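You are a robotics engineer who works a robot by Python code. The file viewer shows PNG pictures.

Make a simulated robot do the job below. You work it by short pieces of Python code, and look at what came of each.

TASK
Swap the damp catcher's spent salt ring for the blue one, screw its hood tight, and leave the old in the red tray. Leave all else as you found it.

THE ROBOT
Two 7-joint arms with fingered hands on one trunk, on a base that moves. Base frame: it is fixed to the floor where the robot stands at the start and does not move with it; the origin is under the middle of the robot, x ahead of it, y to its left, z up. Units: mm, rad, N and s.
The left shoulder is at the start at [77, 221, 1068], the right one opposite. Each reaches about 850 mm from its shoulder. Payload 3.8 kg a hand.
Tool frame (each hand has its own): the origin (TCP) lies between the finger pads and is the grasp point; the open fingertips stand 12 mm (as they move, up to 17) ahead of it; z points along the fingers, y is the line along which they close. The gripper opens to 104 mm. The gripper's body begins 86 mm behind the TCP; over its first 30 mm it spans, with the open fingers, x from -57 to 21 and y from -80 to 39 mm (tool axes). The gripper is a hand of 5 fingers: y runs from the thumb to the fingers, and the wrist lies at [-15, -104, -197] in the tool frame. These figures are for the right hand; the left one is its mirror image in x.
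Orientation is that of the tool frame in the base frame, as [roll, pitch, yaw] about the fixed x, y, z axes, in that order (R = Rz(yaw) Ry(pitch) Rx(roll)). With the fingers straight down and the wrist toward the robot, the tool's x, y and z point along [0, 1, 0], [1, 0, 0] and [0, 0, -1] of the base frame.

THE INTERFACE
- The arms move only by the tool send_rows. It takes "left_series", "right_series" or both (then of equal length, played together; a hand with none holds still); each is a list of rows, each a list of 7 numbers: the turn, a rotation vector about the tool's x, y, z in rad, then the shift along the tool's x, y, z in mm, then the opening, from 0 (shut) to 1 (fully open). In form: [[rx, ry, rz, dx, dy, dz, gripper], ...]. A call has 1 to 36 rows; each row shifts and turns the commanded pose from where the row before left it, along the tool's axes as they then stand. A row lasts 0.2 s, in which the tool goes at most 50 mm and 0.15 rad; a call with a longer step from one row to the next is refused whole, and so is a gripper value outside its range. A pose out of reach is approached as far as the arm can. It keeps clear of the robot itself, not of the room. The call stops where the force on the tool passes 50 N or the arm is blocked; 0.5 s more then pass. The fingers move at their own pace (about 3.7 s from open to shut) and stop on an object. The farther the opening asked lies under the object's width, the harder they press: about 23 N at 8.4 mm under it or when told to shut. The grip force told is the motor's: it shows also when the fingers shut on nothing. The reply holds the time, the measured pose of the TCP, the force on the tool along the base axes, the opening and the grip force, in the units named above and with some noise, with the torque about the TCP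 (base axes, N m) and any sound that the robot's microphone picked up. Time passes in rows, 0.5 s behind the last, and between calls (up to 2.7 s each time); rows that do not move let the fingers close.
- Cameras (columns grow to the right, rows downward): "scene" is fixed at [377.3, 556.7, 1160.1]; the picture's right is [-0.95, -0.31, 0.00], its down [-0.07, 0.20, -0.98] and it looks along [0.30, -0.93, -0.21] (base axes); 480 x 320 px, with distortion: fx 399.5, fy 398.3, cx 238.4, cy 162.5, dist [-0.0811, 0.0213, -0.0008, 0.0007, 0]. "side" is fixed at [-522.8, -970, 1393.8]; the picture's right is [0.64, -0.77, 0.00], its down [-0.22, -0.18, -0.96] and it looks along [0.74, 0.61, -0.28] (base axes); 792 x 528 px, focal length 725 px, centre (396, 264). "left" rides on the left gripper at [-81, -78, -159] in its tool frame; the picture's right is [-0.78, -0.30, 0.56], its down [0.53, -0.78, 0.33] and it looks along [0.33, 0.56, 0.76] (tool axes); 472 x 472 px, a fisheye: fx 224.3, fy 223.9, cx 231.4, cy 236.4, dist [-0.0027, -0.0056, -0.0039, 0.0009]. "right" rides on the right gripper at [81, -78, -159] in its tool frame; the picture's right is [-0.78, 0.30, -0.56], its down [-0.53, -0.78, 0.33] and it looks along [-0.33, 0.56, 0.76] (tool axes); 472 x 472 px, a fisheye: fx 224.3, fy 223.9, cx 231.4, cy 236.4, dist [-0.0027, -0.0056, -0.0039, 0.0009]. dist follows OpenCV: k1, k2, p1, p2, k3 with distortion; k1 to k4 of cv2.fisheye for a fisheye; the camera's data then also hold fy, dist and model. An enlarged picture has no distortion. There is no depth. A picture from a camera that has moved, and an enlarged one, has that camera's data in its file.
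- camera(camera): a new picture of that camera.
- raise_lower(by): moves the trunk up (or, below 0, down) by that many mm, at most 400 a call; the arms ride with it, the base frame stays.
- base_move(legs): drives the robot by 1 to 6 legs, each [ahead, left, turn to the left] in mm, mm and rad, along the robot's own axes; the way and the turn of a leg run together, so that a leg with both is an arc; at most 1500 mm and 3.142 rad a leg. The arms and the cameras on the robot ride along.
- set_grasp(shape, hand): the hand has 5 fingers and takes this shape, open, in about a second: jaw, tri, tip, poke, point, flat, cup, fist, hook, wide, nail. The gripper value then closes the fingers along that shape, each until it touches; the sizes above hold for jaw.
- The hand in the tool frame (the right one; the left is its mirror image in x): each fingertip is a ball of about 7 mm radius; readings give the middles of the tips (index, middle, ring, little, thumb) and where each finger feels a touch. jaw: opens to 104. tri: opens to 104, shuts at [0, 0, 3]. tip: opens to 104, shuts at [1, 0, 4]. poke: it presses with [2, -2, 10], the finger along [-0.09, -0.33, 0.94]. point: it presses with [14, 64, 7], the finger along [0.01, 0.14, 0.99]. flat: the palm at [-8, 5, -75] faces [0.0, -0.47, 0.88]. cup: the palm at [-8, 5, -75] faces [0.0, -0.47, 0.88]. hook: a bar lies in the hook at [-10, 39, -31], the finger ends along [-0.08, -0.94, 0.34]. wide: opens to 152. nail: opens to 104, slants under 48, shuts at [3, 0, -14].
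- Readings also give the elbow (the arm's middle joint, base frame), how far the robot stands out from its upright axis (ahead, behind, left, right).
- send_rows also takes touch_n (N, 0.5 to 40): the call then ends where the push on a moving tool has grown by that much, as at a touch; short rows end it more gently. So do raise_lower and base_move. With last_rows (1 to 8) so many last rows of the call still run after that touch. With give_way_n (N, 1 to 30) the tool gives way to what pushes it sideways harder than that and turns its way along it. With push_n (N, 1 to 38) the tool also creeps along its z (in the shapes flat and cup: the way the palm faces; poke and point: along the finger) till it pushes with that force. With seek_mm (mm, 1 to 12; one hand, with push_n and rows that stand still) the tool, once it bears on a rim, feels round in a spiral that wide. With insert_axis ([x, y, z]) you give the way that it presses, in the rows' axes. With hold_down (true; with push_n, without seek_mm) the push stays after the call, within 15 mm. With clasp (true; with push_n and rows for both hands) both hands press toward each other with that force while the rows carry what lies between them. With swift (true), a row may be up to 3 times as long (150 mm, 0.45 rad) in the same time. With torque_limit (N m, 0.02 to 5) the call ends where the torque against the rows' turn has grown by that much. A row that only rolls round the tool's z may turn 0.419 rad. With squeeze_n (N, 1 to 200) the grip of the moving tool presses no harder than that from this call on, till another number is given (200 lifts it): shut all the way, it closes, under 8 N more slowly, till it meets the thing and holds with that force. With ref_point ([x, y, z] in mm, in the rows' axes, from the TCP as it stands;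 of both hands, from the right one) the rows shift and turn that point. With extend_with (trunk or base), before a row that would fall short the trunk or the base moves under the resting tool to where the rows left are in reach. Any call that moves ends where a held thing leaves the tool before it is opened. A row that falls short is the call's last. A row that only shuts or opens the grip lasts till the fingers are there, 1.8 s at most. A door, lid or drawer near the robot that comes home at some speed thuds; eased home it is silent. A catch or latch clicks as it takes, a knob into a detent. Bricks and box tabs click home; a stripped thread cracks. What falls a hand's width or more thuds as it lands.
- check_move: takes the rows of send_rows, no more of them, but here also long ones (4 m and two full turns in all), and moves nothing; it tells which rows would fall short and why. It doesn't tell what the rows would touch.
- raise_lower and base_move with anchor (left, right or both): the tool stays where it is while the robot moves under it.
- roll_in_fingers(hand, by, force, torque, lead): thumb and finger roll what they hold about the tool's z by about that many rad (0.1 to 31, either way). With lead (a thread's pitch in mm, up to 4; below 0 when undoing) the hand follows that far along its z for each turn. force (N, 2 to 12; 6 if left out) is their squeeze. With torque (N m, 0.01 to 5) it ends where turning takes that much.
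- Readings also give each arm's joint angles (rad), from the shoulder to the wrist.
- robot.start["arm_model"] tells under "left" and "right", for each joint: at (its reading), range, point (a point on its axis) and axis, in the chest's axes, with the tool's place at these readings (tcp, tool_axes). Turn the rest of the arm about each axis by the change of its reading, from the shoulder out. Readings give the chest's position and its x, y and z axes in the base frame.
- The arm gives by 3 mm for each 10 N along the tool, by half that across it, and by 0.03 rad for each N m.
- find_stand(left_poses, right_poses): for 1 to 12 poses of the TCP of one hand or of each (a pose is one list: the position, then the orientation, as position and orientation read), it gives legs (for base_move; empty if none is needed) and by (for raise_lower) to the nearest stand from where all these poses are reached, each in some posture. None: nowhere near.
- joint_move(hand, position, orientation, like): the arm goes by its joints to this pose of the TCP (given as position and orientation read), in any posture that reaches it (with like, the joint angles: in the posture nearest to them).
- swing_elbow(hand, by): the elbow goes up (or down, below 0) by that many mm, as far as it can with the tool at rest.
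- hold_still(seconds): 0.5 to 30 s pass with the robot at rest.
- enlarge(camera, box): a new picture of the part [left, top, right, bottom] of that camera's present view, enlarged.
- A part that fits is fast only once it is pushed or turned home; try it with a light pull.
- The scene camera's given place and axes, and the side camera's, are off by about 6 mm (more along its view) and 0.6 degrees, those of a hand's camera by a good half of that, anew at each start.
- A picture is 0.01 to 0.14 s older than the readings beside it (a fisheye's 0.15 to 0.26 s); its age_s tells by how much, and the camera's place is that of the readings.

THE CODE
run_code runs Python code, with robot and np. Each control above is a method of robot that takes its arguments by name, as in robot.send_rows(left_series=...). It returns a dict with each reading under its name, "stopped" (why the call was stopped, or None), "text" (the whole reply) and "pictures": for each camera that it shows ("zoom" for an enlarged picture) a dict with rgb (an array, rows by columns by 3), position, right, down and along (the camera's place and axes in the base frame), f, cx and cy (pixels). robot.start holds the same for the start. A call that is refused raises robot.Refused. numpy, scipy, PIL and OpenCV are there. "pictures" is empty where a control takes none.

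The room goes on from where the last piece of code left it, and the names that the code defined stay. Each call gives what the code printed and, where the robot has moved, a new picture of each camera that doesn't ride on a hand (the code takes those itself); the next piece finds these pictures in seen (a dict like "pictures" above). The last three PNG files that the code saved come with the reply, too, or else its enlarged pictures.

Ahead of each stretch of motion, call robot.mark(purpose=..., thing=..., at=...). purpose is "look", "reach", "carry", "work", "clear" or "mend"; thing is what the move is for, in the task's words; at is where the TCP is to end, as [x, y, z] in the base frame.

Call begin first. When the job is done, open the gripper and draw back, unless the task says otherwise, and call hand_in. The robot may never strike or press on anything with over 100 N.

Request:
begin()

```text
The code runs in /workdir/runs/start0.
clock: 0.0
left_position: [521.6, 74.6, 1034.3]
left_orientation: [3.141, 0.0, 1.571]
left_ft_force: [-0.6, -0.4, -0.7]
left_ft_torque: [0.02, 0.01, 0.0]
left_width: 103.8
left_finger_force: 0.0
left_shape: jaw
left_fingertips: [[-5.9, 59.0, 2.5], [10.7, 58.8, 3.8], [28.1, 59.4, -0.3], [43.1, 57.1, -19.0], [-0.1, -59.4, 2.2]]
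left_joint angles: [1.571, 0.473, -0.805, 1.944, 0.887, -2.011, 1.004]
left_elbow: [344.6, 335.4, 1024.6]
right_position: [445.8, -321.6, 1014.6]
right_orientation: [3.14, 0.001, 1.569]
right_ft_force: [0.5, -0.2, -0.7]
right_ft_torque: [0.02, 0.02, -0.01]
right_width: 103.7
right_finger_force: 0.0
right_shape: jaw
right_fingertips: [[5.9, 58.0, 2.9], [-10.9, 58.6, 4.2], [-28.4, 58.6, 0.9], [-42.1, 57.4, -19.3], [0.4, -58.6, 2.0]]
right_joint angles: [0.703, 1.998, -0.131, 2.25, 1.724, -1.066, 0.649]
right_elbow: [50.0, -485.8, 1188.7]
trunk travel left (down, up): [-155.0, 301.0]
robot x, y, heading: [-1.5, 0.6, 0.002]
stands out: [597.0, 324.0, 408.0, 567.0]
chest position: [38.7, 0.0, 1077.9]
chest axes: [[0.972, 0.0, -0.2351], [0.0, 1.0, 0.0001], [0.2351, -0.0001, 0.972]]
at 0 s; pictures: scene, side
```

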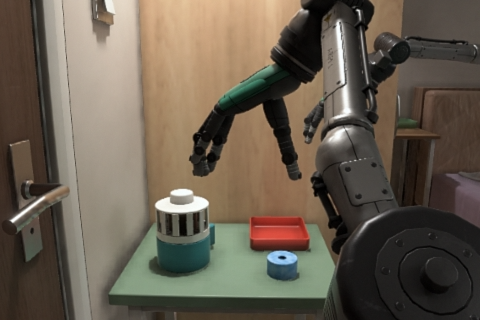

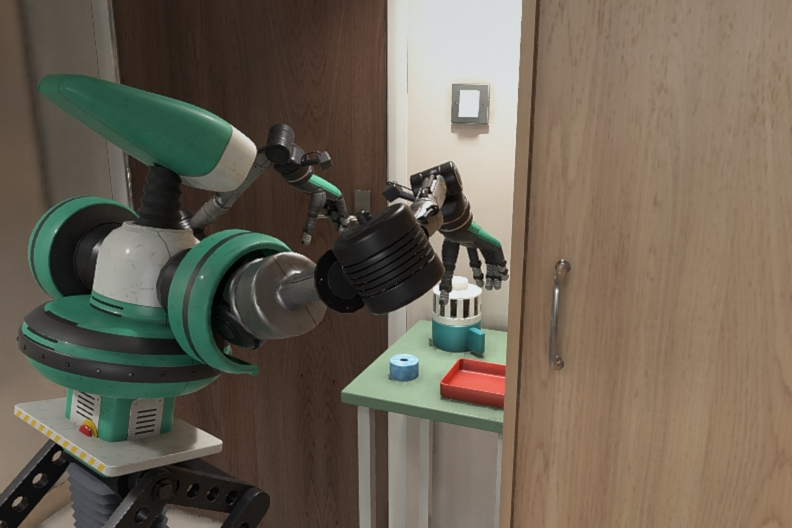

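```python
from PIL import Image
import json
def save(p,name,scale=1):
    im=Image.fromarray(np.asarray(p['rgb']).astype(np.uint8))
    if scale!=1: im=im.resize((int(im.width*scale),int(im.height*scale)),Image.LANCZOS)
    im.save(name)
print(robot.start.keys())
print(robot.start['arm_model'])
for k,p in robot.start['pictures'].items(): print(k,{a:b for a,b in p.items() if a!='rgb'})
z1=robot.enlarge(camera='scene',box=[130,170,250,290])['pictures']['zoom']
z2=robot.enlarge(camera='side',box=[400,260,520,380])['pictures']['zoom']
z3=robot.enlarge(camera='scene',box=[230,190,330,290])['pictures']['zoom']
for z in (z1,z2,z3): print({a:b for a,b in z.items() if a!='rgb'}, z['rgb'].shape)
save(z1,'z1.png');save(z2,'z2.png');save(z3,'z3.png')
```

```text
dict_keys(['stopped', 'text', 'clock', 'left_position', 'left_orientation', 'left_ft_force', 'left_ft_torque', 'left_width', 'left_finger_force', 'left_shape', 'left_fingertips', 'left_joint angles', 'left_elbow', 'right_position', 'right_orientation', 'right_ft_force', 'right_ft_torque', 'right_width', 'right_finger_force', 'right_shape', 'right_fingertips', 'right_joint angles', 'right_elbow', 'trunk travel left (down, up)', 'robot x, y, heading', 'stands out', 'chest position', 'chest axes', 'pictures', 'arm_model'])
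{'left': {'at': [1.57132, 0.47281, -0.80477, 1.94447, 0.88698, -2.0101, 1.00391], 'range': [[-1.15192, 2.96706], [-0.40143, 2.56563], [-2.56563, 2.56563], [0.03491, 2.51327], [-2.86234, 2.86234], [-2.00713, 2.00713], [-3.00197, 3.00197]], 'point': [[39.7, 152.1, 0.2], [39.7, 221.2, 0.2], [117.7, 261.1, 0.2], [309.3, 335.2, 20.9], [335.3, 260.7, 96.1], [330.9, 90.4, 240.1], [373.4, 90.4, 205.2]], 'axis': [[0.0, -1.0, 0.0001], [-0.0007, 0.0001, 1.0], [-0.8903, -0.4554, -0.0006], [0.3162, -0.6172, -0.7204], [0.0199, 0.7635, -0.6455], [-0.5355, -0.537, -0.6518], [-0.7726, -0.0001, 0.6349]], 'slides': [False, False, False, False, False, False, False], 'tcp': [478.7, 75.4, 72.9], 'tool_axes': [[-0.0002, 1.0, 0.0], [0.972, 0.0002, 0.235], [0.235, 0.0, -0.972]]}, 'right': {'at': [0.70407, 1.9984, -0.13055, 2.24938, 1.72439, -1.0657, 0.64979], 'range': [[-1.15192, 2.96706], [-0.40143, 2.56563], [-2.56563, 2.56563], [0.03491, 2.51327], [-2.86234, 2.86234], [-2.00713, 2.00713], [-3.00197, 3.00197]], 'point': [[39.7, -152.0, 0.2], [39.7, -221.0, 0.2], [16.1, -300.7, 27.9], [-14.2, -488.3, 108.8], [80.8, -454.8, 150.6], [262.9, -336.7, 202.2], [305.4, -336.7, 167.3]], 'axis': [[0.0, -1.0, 0.0001], [-0.762, 0.0, -0.6476], [-0.2686, -0.9099, 0.3161], [-0.4851, 0.4113, 0.7717], [0.8164, 0.5292, 0.2311], [0.3838, -0.7963, 0.4675], [0.7726, -0.0003, -0.6349]], 'slides': [False, False, False, False, False, False, False], 'tcp': [410.7, -321.8, 35.0], 'tool_axes': [[0.0003, 1.0, -0.0001], [0.972, -0.0003, 0.235], [0.235, -0.0002, -0.972]]}}
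scene {'position': array([ 377.3,  556.7, 1160.1]), 'right': array([-0.952, -0.306,  0.   ]), 'down': array([-0.0657,  0.2045, -0.9767]), 'along': array([ 0.2988, -0.9298, -0.2148]), 'f': 399.5, 'cx': 238.4, 'cy': 162.5, 'fy': 398.3, 'dist': array([-0.0811,  0.0213, -0.0008,  0.0007,  0.    ]), 'model': 'radial', 'age_s': 0.071}
right {'position': array([ 367.1, -240.9, 1172.4]), 'right': array([ 0.2966, -0.7761,  0.5565]), 'down': array([-0.7775, -0.5346, -0.3312]), 'along': array([ 0.5545, -0.3345, -0.7619]), 'f': 224.3, 'cx': 231.4, 'cy': 236.4, 'fy': 223.9, 'dist': array([-0.0027, -0.0056, -0.0039,  0.0009]), 'model': 'fisheye', 'age_s': 0.213}
left {'position': array([ 442. ,   -6.2, 1194.2]), 'right': array([-0.2963, -0.7757, -0.5573]), 'down': array([-0.777 ,  0.535 , -0.3316]), 'along': array([ 0.5553,  0.3348, -0.7613]), 'f': 224.3, 'cx': 231.4, 'cy': 236.4, 'fy': 223.9, 'dist': array([-0.0027, -0.0056, -0.0039,  0.0009]), 'model': 'fisheye', 'age_s': 0.207}
side {'position': array([-522.8, -970. , 1393.8]), 'right': array([ 0.6357, -0.772 ,  0.    ]), 'down': array([-0.2173, -0.1789, -0.9596]), 'along': array([ 0.7408,  0.61  , -0.2815]), 'f': 725.3, 'cx': 396.0, 'cy': 264.0, 'age_s': 0.052}
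{'position': array([ 377.3,  556.7, 1160.1]), 'right': array([-0.952, -0.306,  0.   ]), 'down': array([-0.0657,  0.2045, -0.9767]), 'along': array([ 0.2988, -0.9298, -0.2148]), 'f': 1044.4, 'cx': 368.5, 'cy': -19.7, 'age_s': 0.071} (320, 480, 3)
{'position': array([-522.8, -970. , 1393.8]), 'right': array([ 0.6357, -0.772 ,  0.    ]), 'down': array([-0.2173, -0.1789, -0.9596]), 'along': array([ 0.7408,  0.61  , -0.2815]), 'f': 3191.5, 'cx': 114.4, 'cy': 17.6, 'age_s': 0.052} (528, 792, 3)
{'position': array([ 377.3,  556.7, 1160.1]), 'right': array([-0.952, -0.306,  0.   ]), 'down': array([-0.0657,  0.2045, -0.9767]), 'along': array([ 0.2988, -0.9298, -0.2148]), 'f': 1253.4, 'cx': 107.8, 'cy': -86.6, 'age_s': 0.071} (320, 480, 3)
at 0 s; pictures: z1.png, z2.png, z3.png
```

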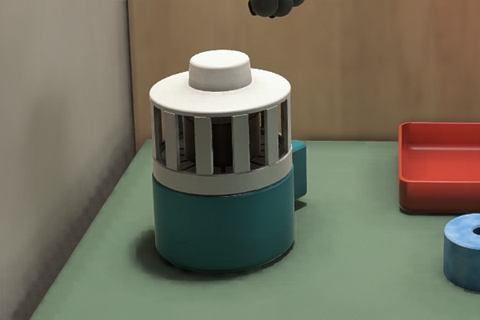

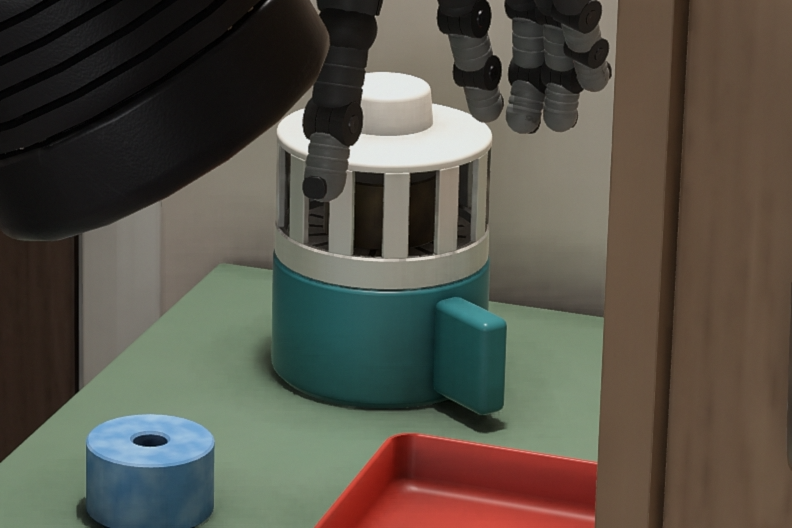

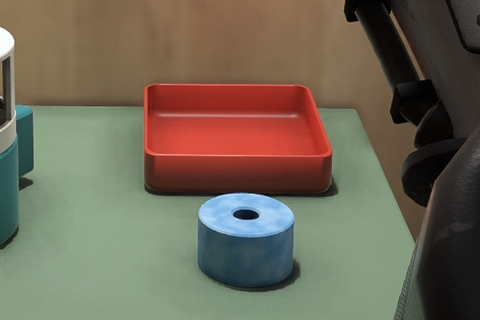

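```python
L0=robot.camera(camera='left')['pictures']['left']
R0=robot.camera(camera='right')['pictures']['right']
S0=robot.camera(camera='scene')['pictures']['scene']
D0=robot.camera(camera='side')['pictures']['side']
save(L0,'l.png',2);save(R0,'r.png',2);save(S0,'s.png',2)
```

```text
at 0 s; pictures: l.png, r.png, s.png
```

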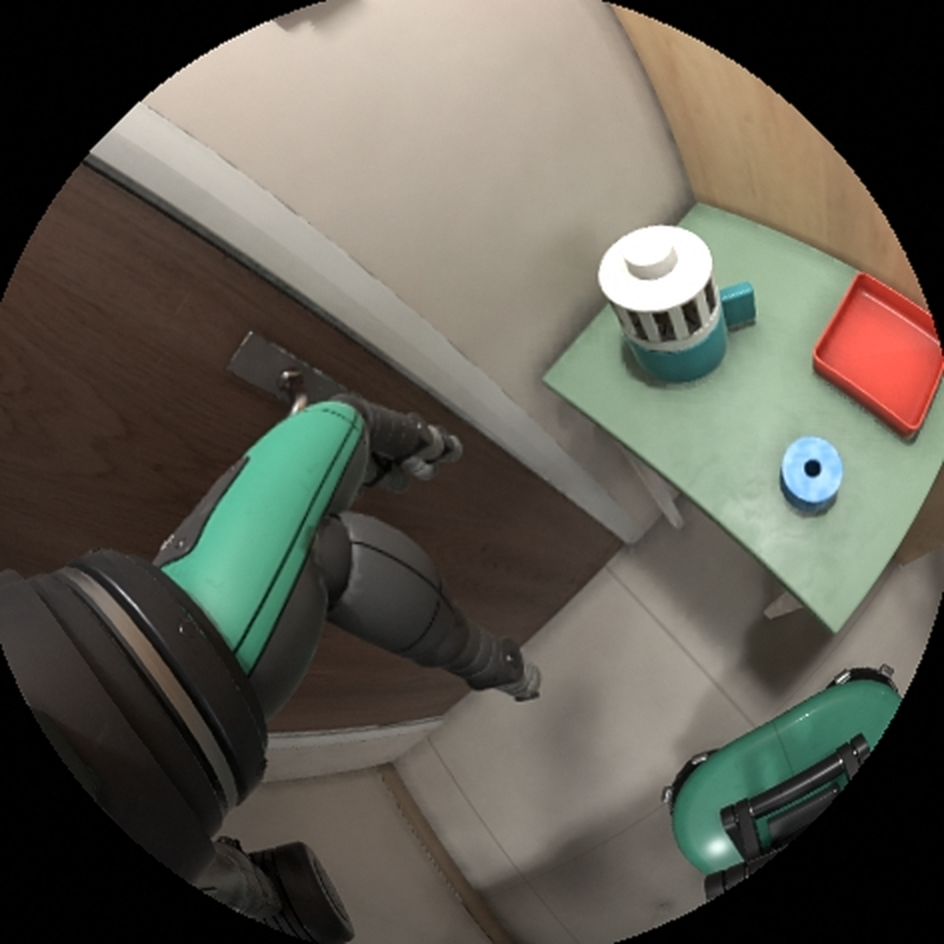

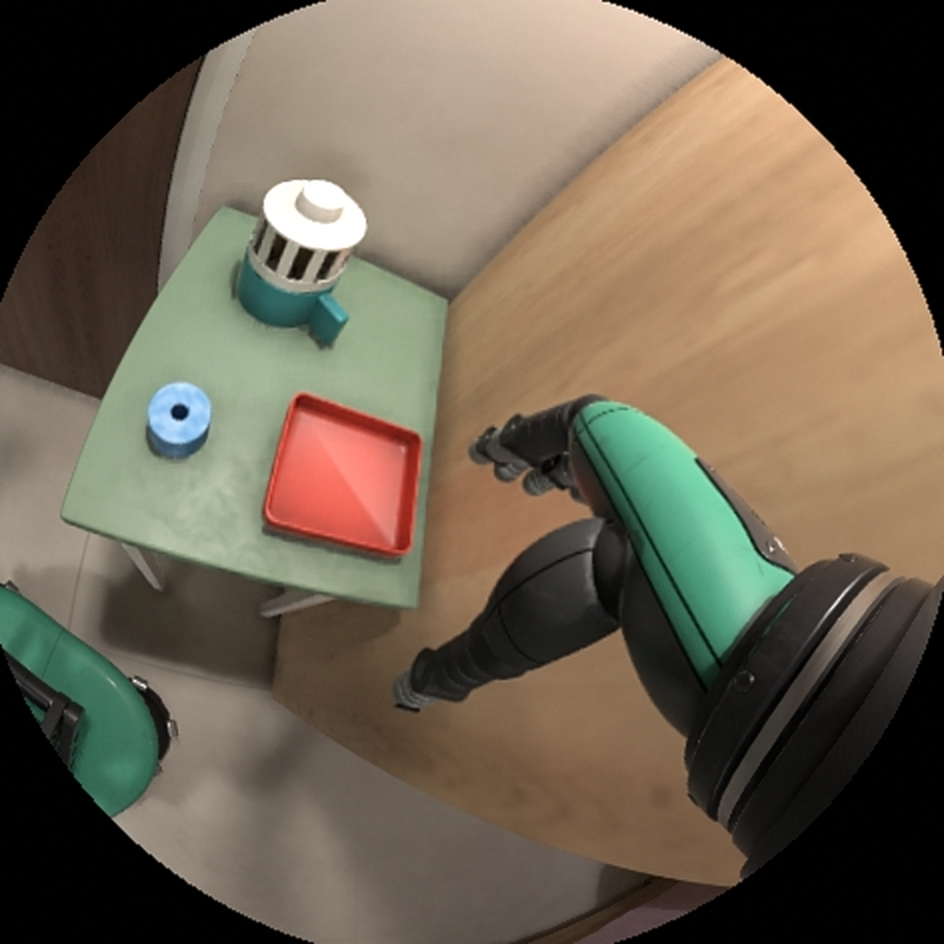

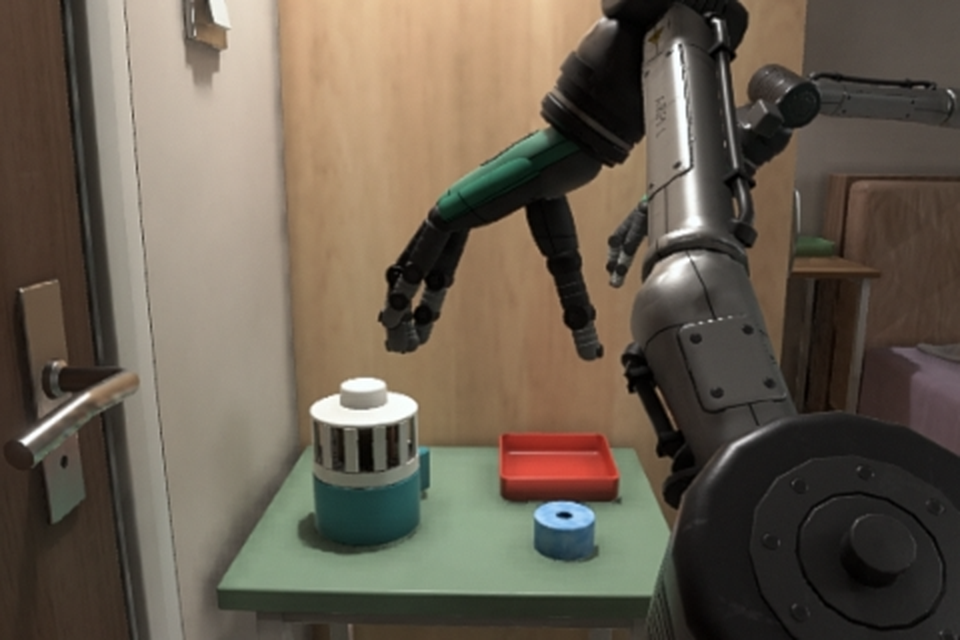

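```python
import cv2
from scipy.spatial.transform import Rotation as Rot
from scipy.optimize import least_squares
def Kof(p): return np.array([[p['f'],0,p['cx']],[0,p.get('fy',p['f']),p['cy']],[0,0,1.]])
def ray(p,u,v):
    K=Kof(p); pt=np.array([[[u,v]]],float)
    m=p.get('model')
    if m=='fisheye': n=cv2.fisheye.undistortPoints(pt,K,np.array(p['dist'],float))[0,0]
    elif m is not None: n=cv2.undistortPoints(pt,K,np.array(p['dist'],float))[0,0]
    else: n=np.array([(u-K[0,2])/K[0,0],(v-K[1,2])/K[1,1]])
    d=n[0]*np.array(p['right'])+n[1]*np.array(p['down'])+np.array(p['along'])
    return np.array(p['position'],float),d/np.linalg.norm(d)
def proj(p,X):
    X=np.atleast_2d(np.array(X,float))-np.array(p['position'])
    c=np.stack([X@np.array(p['right']),X@np.array(p['down']),X@np.array(p['along'])],1)
    K=Kof(p); m=p.get('model')
    if m=='fisheye':
        r=np.hypot(c[:,0],c[:,1]); th=np.arctan2(r,c[:,2]); k=p['dist']
        td=th*(1+k[0]*th**2+k[1]*th**4+k[2]*th**6+k[3]*th**8)
        n=c[:,:2]*(td/np.maximum(r,1e-9))[:,None]
        return np.stack([K[0,0]*n[:,0]+K[0,2],K[1,1]*n[:,1]+K[1,2]],1)
    d=np.array(p['dist'],float) if m else np.zeros(5)
    return cv2.projectPoints(c.reshape(-1,1,3),np.zeros(3),np.zeros(3),K,d)[0][:,0]
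def tri(obs):
    A=np.zeros((3,3));b=np.zeros(3);rs=[]
    for p,u,v in obs:
        o,d=ray(p,u,v);M=np.eye(3)-np.outer(d,d);A+=M;b+=M@o;rs.append((o,M))
    X=np.linalg.solve(A,b)
    return X.round(1),[round(float(np.linalg.norm(M@(X-o))),1) for o,M in rs]
def onz(p,u,v,z):
    o,d=ray(p,u,v);return (o+d*(z-o[2])/d[2]).round(1)
h=lambda p,u,v:(p,u/2-.25,v/2-.25)
print('knob top',tri([h(L0,650,255),h(R0,323,194),h(S0,363,385),(z2,388,86)]))
print('ring top',tri([h(L0,812,468),h(R0,179,411),(z3,246,214),(z2,150,440)]))
print('table corner far-left',tri([h(L0,543,378),h(R0,222,208),h(S0,218,589),(z2,219,263)]))
print('table corner far-right',tri([h(L0,698,202),h(R0,448,300),h(S0,307,447)]))
print('table corner near-left',tri([h(L0,836,631),h(R0,62,516),(D0,341,392)]))
print('table near right',tri([h(R0,416,605),h(S0,634,449)]))
print('tray',tri([h(L0,815,353),h(R0,298,394),(z3,145,152),(z2,398,434)]))
print('tray',tri([h(L0,861,273),h(R0,421,432),(z3,146,85)]))
print('tray',tri([h(L0,914,433),h(R0,263,520),(z3,332,153)]))
print('tray',tri([h(R0,410,556),(z3,308,86)]))
zl=robot.enlarge(camera='left',box=[280,100,390,210])['pictures']['zoom']
zr=robot.enlarge(camera='right',box=[100,80,200,180])['pictures']['zoom']
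zs=robot.enlarge(camera='scene',box=[145,185,225,245])['pictures']['zoom']
save(zl,'zl.png',2);save(zr,'zr.png',2);save(zs,'zs.png',2)
```

```text
knob top (array([ 713.9, -121.2,  927.6]), [5.0, 2.2, 7.9, 7.6])
ring top (array([ 515.6, -137.2,  812.1]), [6.5, 2.2, 7.0, 7.2])
table corner far-left (array([787.4,  31.7, 777.7]), [6.5, 2.8, 5.4, 7.9])
table corner far-right (array([ 882.4, -291.6,  788. ]), [5.3, 3.0, 2.6])
table corner near-left (array([388.2, -87.5, 768.1]), [5.2, 2.1, 3.2])
table near right (array([ 482.1, -411.1,  790.3]), [3.0, 3.0])
tray (array([ 600.4, -215.5,  808.9]), [6.2, 2.5, 6.8, 8.1])
tray (array([ 636.4, -334.3,  819. ]), [4.5, 1.8, 3.9])
tray (array([ 479.1, -245.6,  816.1]), [7.9, 4.2, 4.4])
tray (array([ 513.8, -376.4,  817.8]), [1.5, 1.5])
at 0 s; pictures: zl.png, zr.png, zs.png
```

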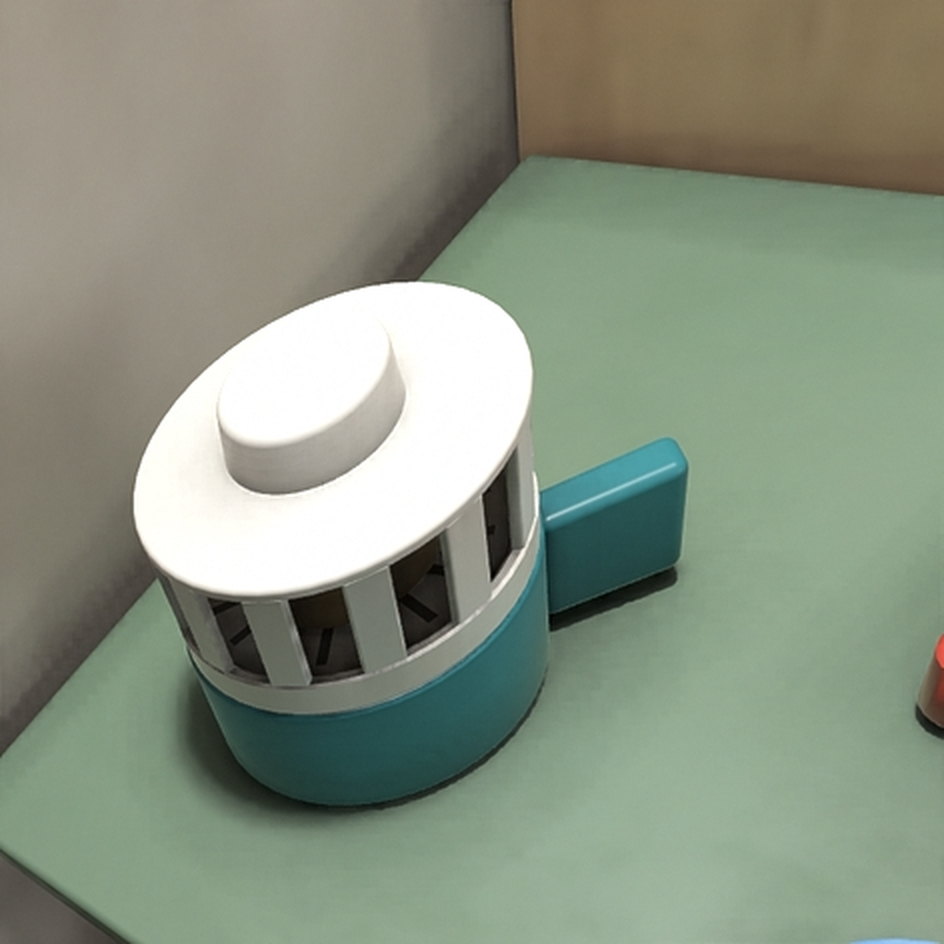

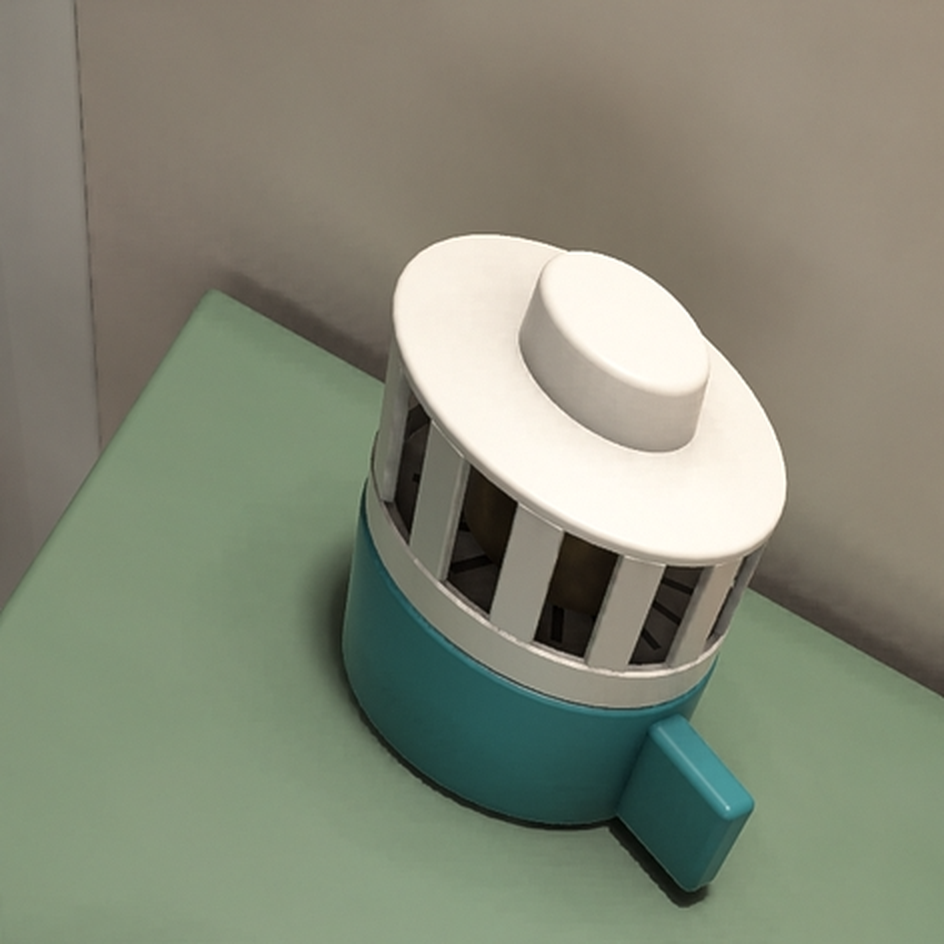

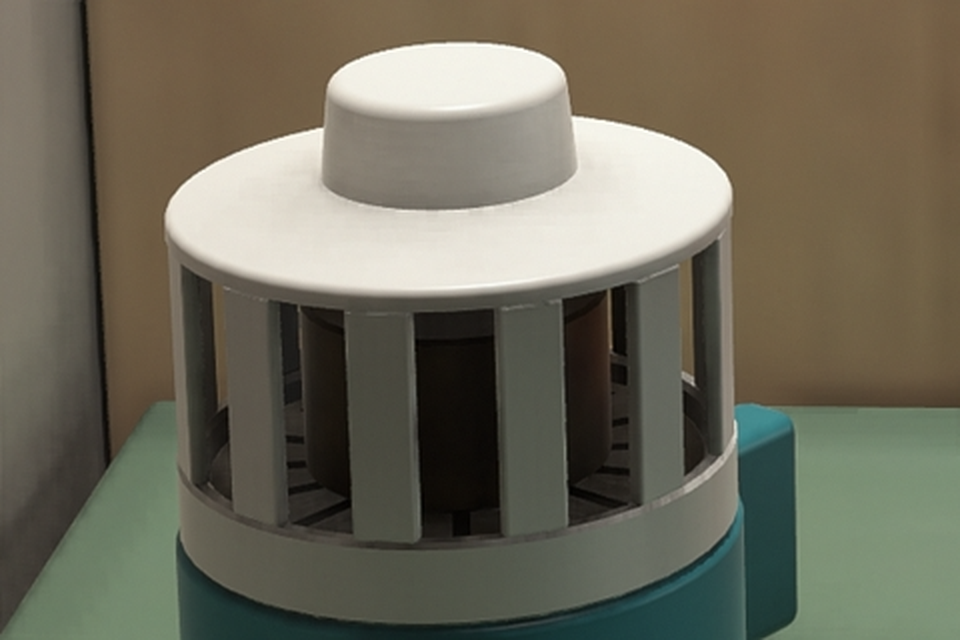

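```python
zl2=robot.enlarge(camera='left',box=[360,130,472,330])['pictures']['zoom']
zr2=robot.enlarge(camera='right',box=[20,130,230,320])['pictures']['zoom']
zs2=robot.enlarge(camera='scene',box=[100,170,340,320])['pictures']['zoom']
save(zl2,'zl.png',2);save(zr2,'zr.png',2);save(zs2,'zs.png',2)
```

```text
at 0 s; pictures: zl.png, zr.png, zs.png
```

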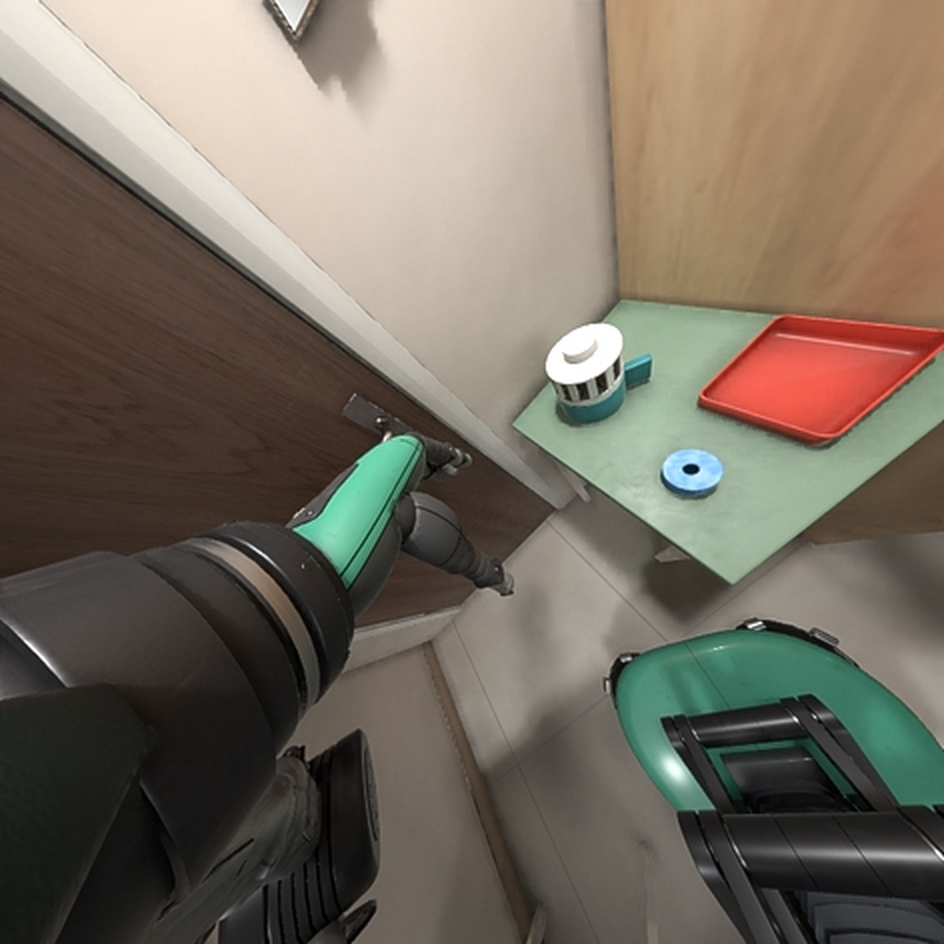

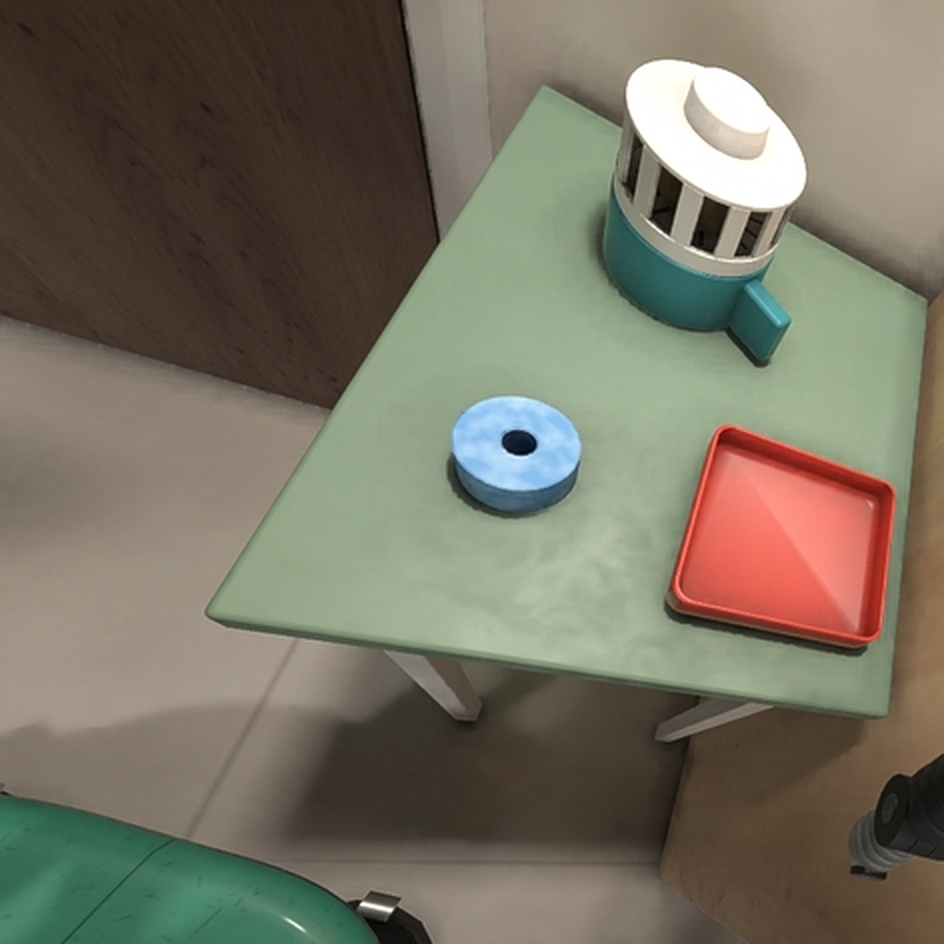

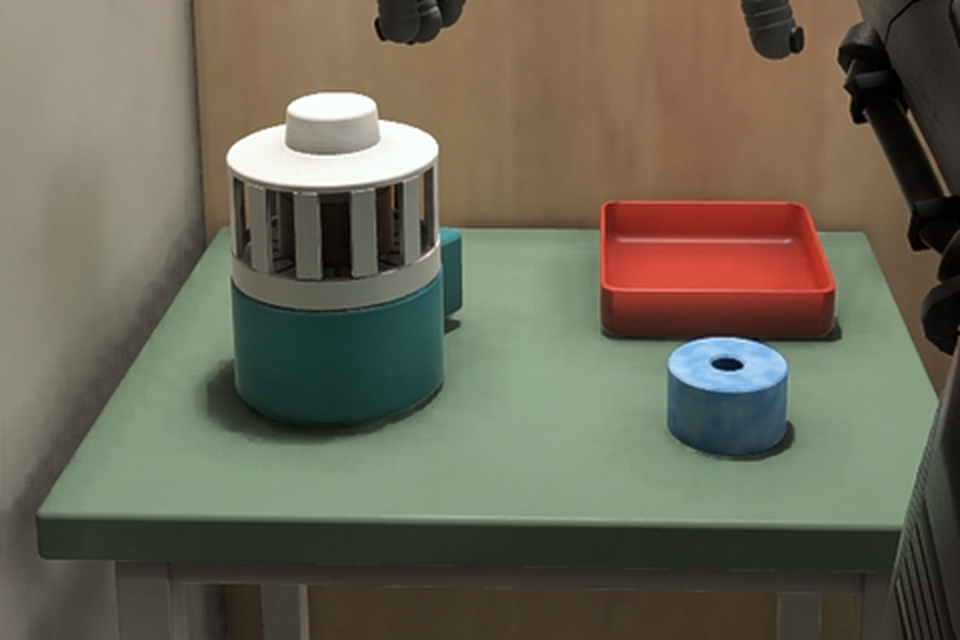

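```python
zd2=robot.enlarge(camera='side',box=[330,270,540,440])['pictures']['zoom']
save(zd2,'zd.png',1)
save(z2,'z2b.png',2)
save(z1,'z1b.png',2)
```

```text
at 0 s; pictures: zd.png, z2b.png, z1b.png
```

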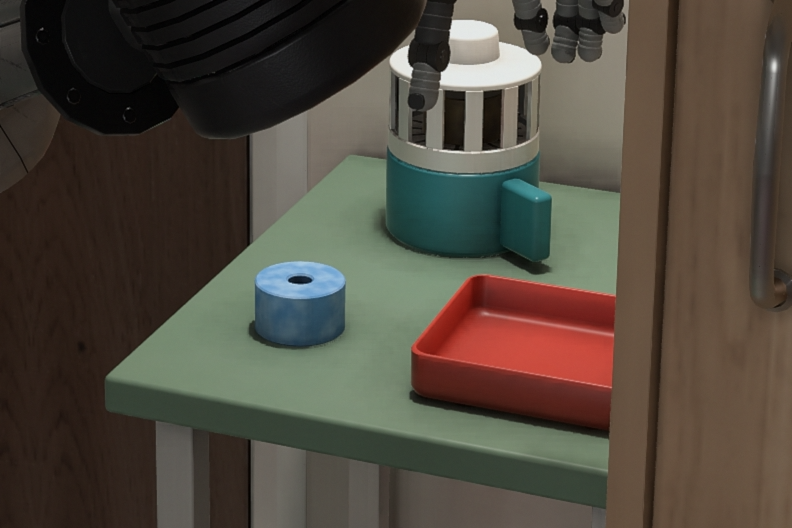

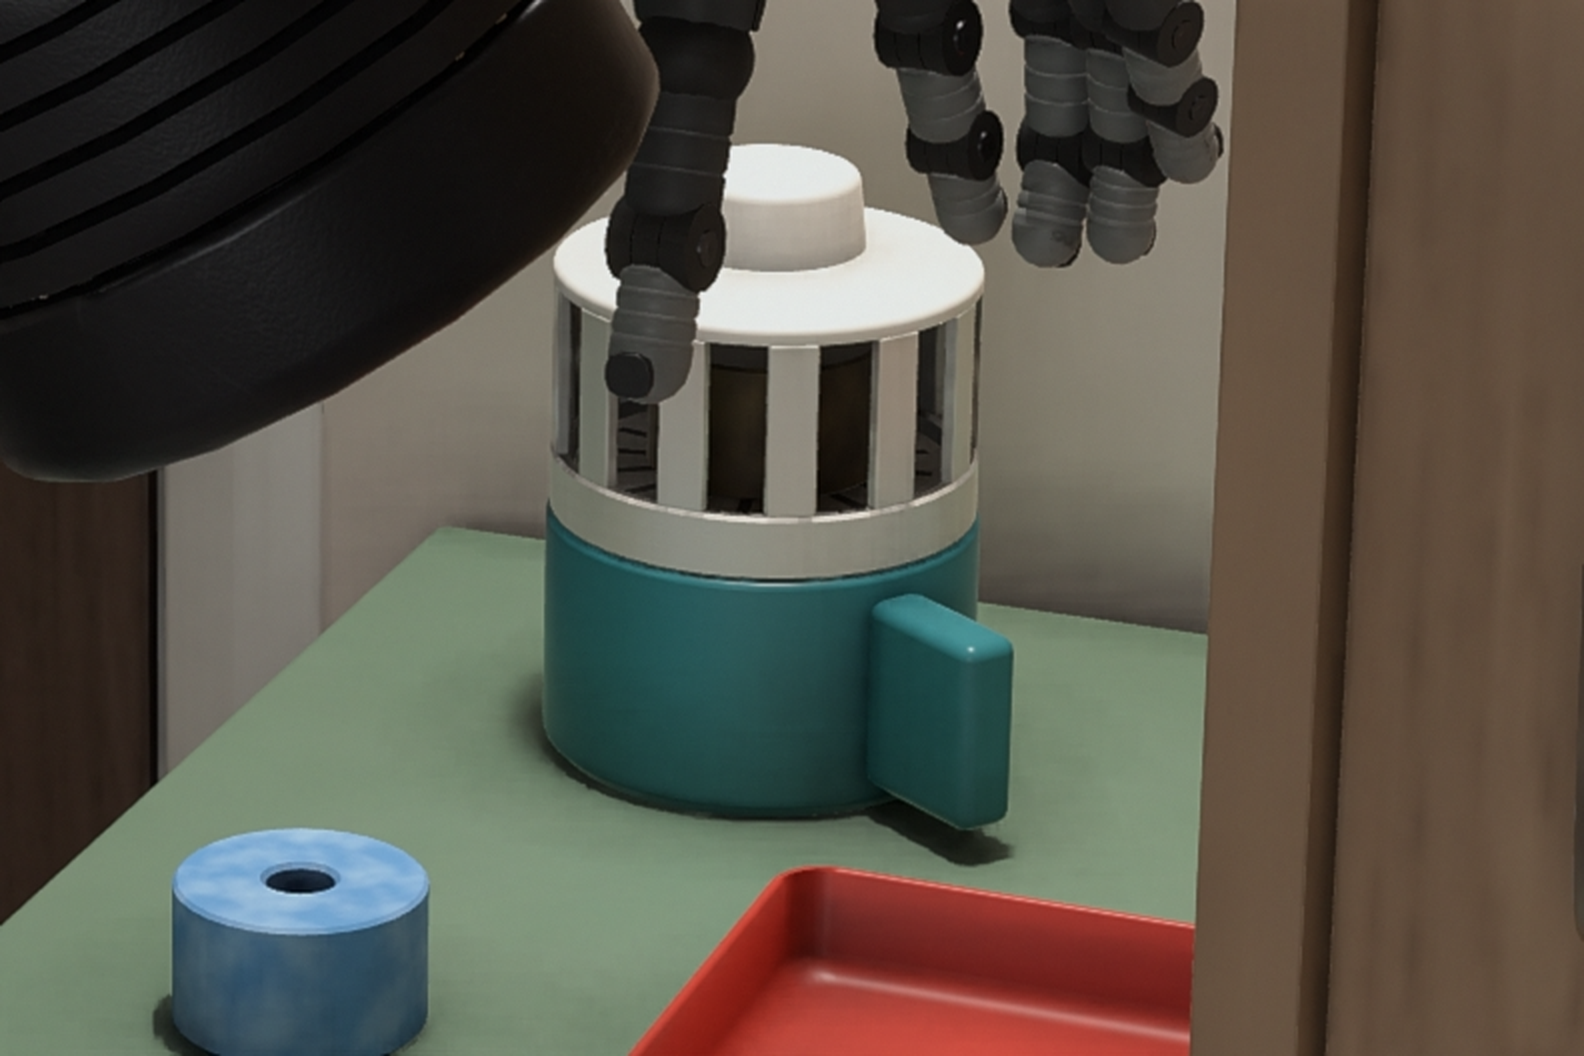

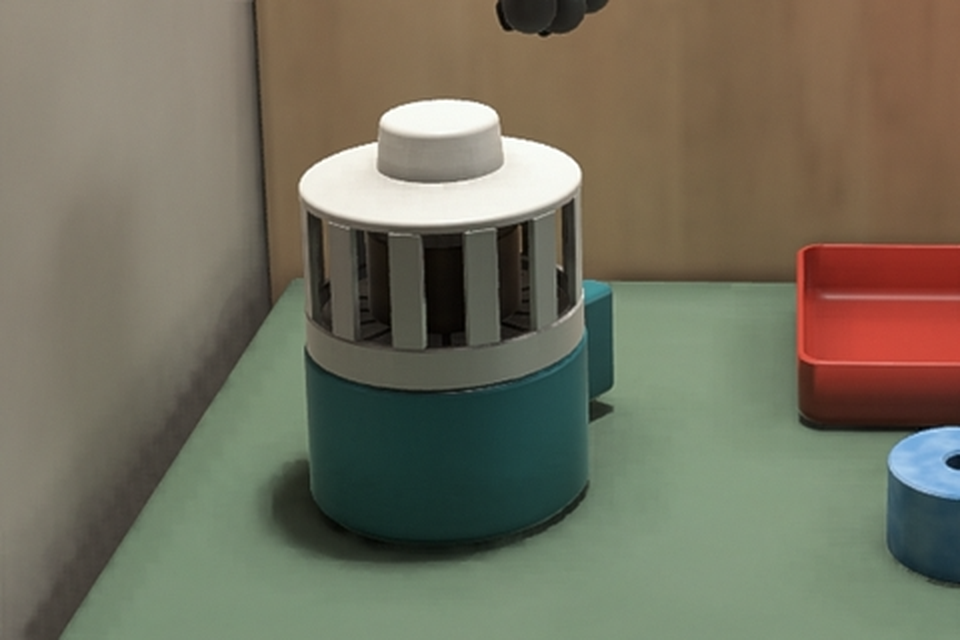

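```python
def corr(p,c):
    q=dict(p); B=np.stack([p['right'],p['down'],p['along']],1).astype(float)
    U,_,Vt=np.linalg.svd(B);B=U@Vt
    B2=B@Rot.from_rotvec(c[:3]).as_matrix()
    q['position']=np.array(p['position'])+B@c[3:]
    q['right'],q['down'],q['along']=B2.T
    return q
def H(u,v): return (u/2-.25,v/2-.25)
cams=['left','right','scene','side']
pts={
 'FL':[('left',zl2,H(512,425)),('right',zr,H(212,289)),('right',zr2,H(545,85)),('scene',zs2,H(36,515)),('side',z2,H(440,527))],
 'FR':[('left',zl,H(527,155)),('right',zr2,H(928,298)),('scene',zs,H(150,402))],
 'NL':[('left',zl2,H(733,585)),('right',zr2,H(205,611)),('side',zd2,(105,377))],
 'NR':[('right',zr2,H(889,714)),('scene',zs2,H(864,232))],
 'ring':[('left',zl2,H(691,469)),('right',zr2,H(519,442)),('scene',z3,(246,213)),('side',z2,H(300,879))],
 'tabA':[('left',zl,H(684,459)),('right',zr,H(733,817)),('side',z2,H(971,652)),('scene',zs,H(792,420))],
}
circ={
 'hoodrim':[('left',zl,[H(*a) for a in [(134,495),(160,565),(250,598),(390,565),(500,468),(533,370),(500,305),(420,282),(300,311),(190,390)]]),
            ('right',zr,[H(*a) for a in [(393,305),(420,250),(480,235),(420,400),(520,502),(620,552),(720,562),(787,485),(760,405)]]),
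            ('scene',zs,[H(*a) for a in [(165,220),(200,172),(280,136),(640,128),(710,160),(734,198),(690,252),(560,292),(420,303),(280,290),(200,262)]]),
            ('side',z2,[H(*a) for a in [(554,264),(580,232),(900,216),(960,240),(985,273),(950,313),(870,335),(770,341)]])],
 'knobbase':[('left',zl,[H(*a) for a in [(228,474),(250,490),(290,492),(340,472),(385,436),(405,398)]]),
            ('right',zr,[H(*a) for a in [(520,345),(535,385),(580,425),(630,447),(670,450),(696,432)]]),
            ('scene',zs,[H(*a) for a in [(323,178),(350,198),(430,210),(510,202),(560,185),(578,166)]]),
            ('side',z2,[H(*a) for a in [(730,267),(780,271),(830,265),(865,247)]])],
 'knobtop':[('left',zl,[H(*a) for a in [(218,410),(235,438),(275,444),(330,424),(375,388),(392,350)]]),
            ('right',zr,[H(*a) for a in [(540,285),(555,325),(600,367),(650,391),(690,387),(707,355),(680,305),(630,265),(580,251)]]),
            ('scene',zs,[H(*a) for a in [(328,84),(360,106),(440,114),(520,103),(566,76),(520,48),(440,42),(370,54)]]),
            ('side',z2,[H(*a) for a in [(775,145),(830,153),(860,176),(830,198),(775,204)]])],
 'seam':[('left',zl,[H(*a) for a in [(200,675),(240,706),(310,714),(400,692),(480,637),(530,572)]]),
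            ('right',zr,[H(*a) for a in [(367,520),(400,590),(470,660),(560,700),(630,709),(690,698)]]),
            ('scene',zs,[H(*a) for a in [(184,548),(240,594),(350,620),(450,624),(580,608),(690,570),(738,522)]]),
            ('side',z2,[H(*a) for a in [(552,510),(600,550),(700,576),(780,580),(880,569),(950,545)]])],
 'bottom':[('left',zl,[H(*a) for a in [(240,765),(280,793),(350,805),(430,787),(500,742),(540,690)]]),
            ('right',zr,[H(*a) for a in [(346,675),(380,735),(440,787),(520,820),(590,823)]]),
            ('scene',z1,[H(*a) for a in [(314,498),(360,529),(440,542),(520,530),(575,500)]]),
            ('side',z2,[H(*a) for a in [(548,738),(600,782),(700,810),(780,815),(860,808)]])],
 'ringtop':[('right',zr2,[H(*a) for a in [(452,440),(470,408),(510,396),(560,414),(581,452),(560,483),(520,490),(475,474)]]),
            ('scene',z3,[(198,214),(215,198),(246,193),(278,200),(293,218),(278,232),(246,237),(213,230)]),
            ('side',z2,[H(*a) for a in [(173,882),(210,844),(300,828),(390,844),(429,885),(390,920),(300,934),(210,918)]])],
 'ringbot':[('right',zr2,[H(*a) for a in [(460,480),(485,503),(520,512),(555,503),(574,480)]]),
            ('scene',z3,[(200,268),(217,282),(246,287),(275,283),(291,272)]),
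            ('side',zd2,[(257,333),(275,342),(300,345),(325,341),(343,331)])],
}
names=['zt','cx','cy','rx','ry','hoodrim_z','hoodrim_r','knobbase_z','knobbase_r','knobtop_z','knobtop_r','seam_z','seam_r','bottom_r','ring_z','ring_r','FLx','FLy','tyaw','tl','tw','tabx','taby','tabz']
x0=dict(zt=780,cx=713,cy=-121,rx=515,ry=-137,hoodrim_z=905,hoodrim_r=52,knobbase_z=910,knobbase_r=23,knobtop_z=927,knobtop_r=21,seam_z=845,seam_r=52,bottom_r=53,ring_z=812,ring_r=28,FLx=787,FLy=31,tyaw=.3,tl=420,tw=340,tabx=690,taby=-210,tabz=840)
def tcorn(g):
    a=np.array([np.cos(g['tyaw']),np.sin(g['tyaw']),0]);b=np.array([np.sin(g['tyaw']),-np.cos(g['tyaw']),0]);FL=np.array([g['FLx'],g['FLy'],g['zt']])
    return dict(FL=FL,FR=FL+b*g['tw'],NL=FL-a*g['tl'],NR=FL-a*g['tl']+b*g['tw'])
th=np.linspace(0,2*np.pi,721)
def circres(p,uv,c,r):
    P=np.stack([c[0]+r*np.cos(th),c[1]+r*np.sin(th),c[2]+0*th],1)
    out=[]
    for u,v in uv:
        o,d=ray(p,u,v); X=o+d*(c[2]-o[2])/d[2]
        # nearest point of the circle to the ray
        W=P-o; dist=np.linalg.norm(W-np.outer(W@d,d),axis=1); i=dist.argmin()
        t=np.array([-np.sin(th[i]),np.cos(th[i]),0]); n=np.cross(d,t); n/=np.linalg.norm(n)
        out.append(W[i]@n)
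    return out
def res(x):
    g=dict(zip(names,x[:len(names)])); C={k:x[len(names)+6*i:len(names)+6*i+6] for i,k in enumerate(cams)}
    r=[]
    P=tcorn(g);P['ring']=np.array([g['rx'],g['ry'],g['ring_z']]);P['tabA']=np.array([g['tabx'],g['taby'],g['tabz']])
    for k,ob in pts.items():
        for cn,p,uv in ob:
            q=corr(p,C[cn]);o,d=ray(q,*uv);e=(P[k]-o)-d*((P[k]-o)@d);r+=list(e/1.0)
    for k,ob in circ.items():
        if k=='ringtop': c=(g['rx'],g['ry'],g['ring_z']);rr=g['ring_r']
        elif k=='ringbot': c=(g['rx'],g['ry'],g['zt']+.5);rr=g['ring_r']
        elif k=='bottom': c=(g['cx'],g['cy'],g['zt']+1);rr=g['bottom_r']
        else: c=(g['cx'],g['cy'],g[k+'_z']);rr=g[k+'_r']
        for cn,p,uv in ob: r+=list(np.array(circres(corr(p,C[cn]),uv,c,rr))/0.8)
    for k in cams:
        s=1 if k in('scene','side') else .55
        r+=list(C[k][:3]/(np.radians(.4)*s))+list(C[k][3:]/(np.array([4,4,6])*s))
    return np.array(r)
xx=np.array([x0[n] for n in names]+[0]*24,float)
sol=least_squares(res,xx,x_scale='jac',loss='soft_l1',max_nfev=30)
G=dict(zip(names,sol.x[:len(names)]));CC={k:sol.x[len(names)+6*i:len(names)+6*i+6] for i,k in enumerate(cams)}
cov=np.linalg.inv(sol.jac.T@sol.jac)
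for i,n in enumerate(names): print(n,round(G[n],2),'+-',round(np.sqrt(cov[i,i]),2))
for k in cams: print(k,np.degrees(CC[k][:3]).round(2),CC[k][3:].round(1))
print(np.sqrt(np.mean(sol.fun**2)),np.abs(sol.fun).max()); print(tcorn(G))
```

```text
zt 779.96 +- 3.25
cx 718.26 +- 2.92
cy -121.21 +- 1.99
rx 516.88 +- 2.32
ry -135.31 +- 1.88
hoodrim_z 903.64 +- 2.85
hoodrim_r 53.55 +- 0.35
knobbase_z 910.82 +- 2.85
knobbase_r 23.91 +- 0.38
knobtop_z 928.19 +- 2.79
knobtop_r 22.32 +- 0.3
seam_z 842.24 +- 3.06
seam_r 53.1 +- 0.53
bottom_r 52.75 +- 0.5
ring_z 812.82 +- 3.1
ring_r 28.75 +- 0.26
FLx 790.04 +- 3.38
FLy 35.01 +- 2.31
tyaw 0.29 +- 0.0
tl 420.66 +- 2.25
tw 345.02 +- 1.95
tabx 684.6 +- 2.99
taby -205.75 +- 2.15
tabz 833.74 +- 3.17
left [-0.02  0.05  0.35] [-0.   1.  -3.2]
right [-0.01 -0.25  0.41] [ 0.7 -0.8  1.9]
scene [-0.23 -0.5  -0.2 ] [ 1.   3.2 -0.4]
side [0.29 0.01 0.16] [ 0.9 -1.   2.5]
0.6580209758330043 2.4845797737398856
{'FL': array([790.04317338,  35.014202  , 779.96310115]), 'FR': array([ 889.98415794, -295.21646339,  779.96310115]), 'NL': array([387.41881526, -86.83600447, 779.96310115]), 'NR': array([ 487.35979983, -417.06666985,  779.96310115])}
at 0 s; pictures: none, as the robot has not moved
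```

```python
cL=lambda p:corr(p,CC['left']);cR=lambda p:corr(p,CC['right']);cS=lambda p:corr(p,CC['scene']);cD=lambda p:corr(p,CC['side'])
C=np.array([G['cx'],G['cy']])
def pol(P): d=np.array(P[:2])-C; return (round(float(np.hypot(*d)),1),round(float(np.degrees(np.arctan2(d[1],d[0]))),1))
for n,uv in [('root near',(652,727)),('root far',(683,714)),('end far',(754,800)),('end near',(727,820))]:
    P=onz(cR(zr),*H(*uv),834.5);print('R',n,P,pol(P))
for n,uv in [('root near',(548,528)),('end far',(670,436)),('end near',(688,462)),('far',(542,490))]:
    P=onz(cL(zl),*H(*uv),834.5);print('L',n,P,pol(P))
print('tab bottom',tri([(cL(zl),*H(680,562)),(cR(zr),*H(692,892)),(cD(z2),*H(965,829))]))
print('tray', tri([(cL(zl2),*H(699,397)),(cR(zr2),*H(720,427)),(cS(z3),145,153),(cD(z2),*H(790,870))]))
print('tray', tri([(cL(zl2),*H(783,315)),(cR(zr2),*H(894,487)),(cS(z3),146,85)]))
print('tray', tri([(cL(zl2),*H(825,437)),(cR(zr2),*H(672,594)),(cS(z3),331,155),(cD(zd2),412,350)]))
print('tray', tri([(cR(zr2),*H(878,641)),(cS(z3),307,86)]))
print('wardrobe front edge',[tri([(cS(S0),*H(800,100)),(cD(D0),521-(v)*19/528,v)]) for v in (100,150,200)])
print('switch',tri([(cS(S0),*H(215,20)),(cD(D0),469,104)]))
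print('door handle',tri([(cS(S0),*H(57,379)),(cL(L0),*H(290,378))]),tri([(cS(S0),*H(130,382)),(cL(L0),*H(300,398))]))
a=np.array([np.cos(G['tyaw']),np.sin(G['tyaw']),0]);b=np.array([a[1],-a[0],0])
for k,v in tcorn(G).items(): print(k,v@a,v@b)
print('corner line',[tri([(cS(S0),*H(292,300)),(cL(zl2),*H(u,v))]) for u,v in [(618,290),(615,240),(613,200),(611,150)]])
for uv in [(612,680),(680,640),(750,630),(830,655),(900,710),(630,750)]: print('base',onz(cL(zl2),*H(*uv),200))
for uv in [(0,795),(170,842),(300,880),(370,930)]: print('baseR',onz(cR(zr2),*H(*uv),200))
print('leg',onz(cR(zr2),*H(470,720),0),onz(cR(zr2),*H(660,738),0))
r=robot.check_move(left_series=[[0,0,0,-196,196,114,0.6]])
print(r)
```

```text
R root near [ 694.6 -170.7  834.5] (54.9, -115.6)
R root far [ 707.9 -175.   834.5] (54.8, -100.9)
R end far [ 695.8 -208.4  834.5] (90.0, -104.4)
R end near [ 681.1 -205.6  834.5] (92.2, -113.8)
L root near [ 693.1 -170.3  834.5] (55.2, -117.1)
L end far [ 695.5 -208.8  834.5] (90.5, -104.6)
L end near [ 683.9 -205.7  834.5] (91.2, -112.1)
L far [ 706.5 -177.6  834.5] (57.6, -101.8)
tab bottom (array([ 683.8, -205.9,  789.2]), [0.3, 0.9, 0.6])
tray (array([ 601.3, -211.6,  808. ]), [0.8, 1.6, 2.7, 0.5])
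tray (array([ 640.8, -341.4,  808.7]), [1.6, 0.8, 1.0])
tray (array([ 484. , -246.6,  809.2]), [2.6, 1.2, 2.1, 1.0])
tray (array([ 520.6, -377.1,  809.2]), [0.4, 0.4])
wardrobe front edge [(array([ 319. , -483.9, 1277. ]), [61.1, 61.1]), (array([ 320.4, -481.1, 1244.5]), [29.0, 29.0]), (array([ 316.2, -484.7, 1212. ]), [3.9, 3.9])]
switch (array([ 829.1,  -67.7, 1280.7]), [10.9, 10.9])
door handle (array([ 769.8,  198.4, 1019.2]), [1.0, 1.0]) (array([ 726.4,  184.1, 1019.5]), [3.0, 3.0])
FL 766.3148722730562 195.3349090025068
FR 766.3148722730562 540.3573615435198
NL 345.65604785422806 195.3349090025068
NR 345.65604785422806 540.3573615435198
corner line [(array([ 781.9, -180.2,  966.8]), [53.5, 53.5]), (array([ 846.6, -242.9,  961.6]), [29.9, 29.9]), (array([ 887.7, -282.6,  965.4]), [10.3, 10.3]), (array([ 919.1, -312.9,  978.9]), [13.4, 13.4])]
base [181.3 239.6 200. ]
base [231.2   3.6 200. ]
base [ 215.6 -155.6  200. ]
base [ 141.9 -249.8  200. ]
base [  45.9 -271.3  200. ]
base [ 34.4 284.7 200. ]
baseR [220.5 138.2 200. ]
baseR [221.8  11.2 200. ]
baseR [ 221.4 -101.7  200. ]
baseR [ 197.7 -186.5  200. ]
leg [ 423.3 -114.1    0. ] [ 504.3 -371.8    0. ]
{'stopped': None, 'text': 'left hand would fall short: row 1 (row 1: joint 2 at its end (1 is at the shoulder); short by 6.0 mm and 0.0 rad; the last pose is in reach with the trunk moved by -50.0 mm; with extend_with the robot looks for a place from which the rows are in reach)\nleft fingertips at the last pose, as now bent (base frame): [[775.0, -127.0, 919.0], [776.0, -110.0, 918.0], [777.0, -93.0, 922.0], [774.0, -78.0, 941.0], [658.0, -121.0, 920.0]]', 'left hand would fall short': 'row 1 (row 1: joint 2 at its end (1 is at the shoulder); short by 6.0 mm and 0.0 rad; the last pose is in reach with the trunk moved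 by -50.0 mm; with extend_with the robot looks for a place from which the rows are in reach)', 'left fingertips at the last pose, as now bent (base frame)': [[775.0, -127.0, 919.0], [776.0, -110.0, 918.0], [777.0, -93.0, 922.0], [774.0, -78.0, 941.0], [658.0, -121.0, 920.0]], 'pictures': {}}
at 0 s; pictures: scene, side
```

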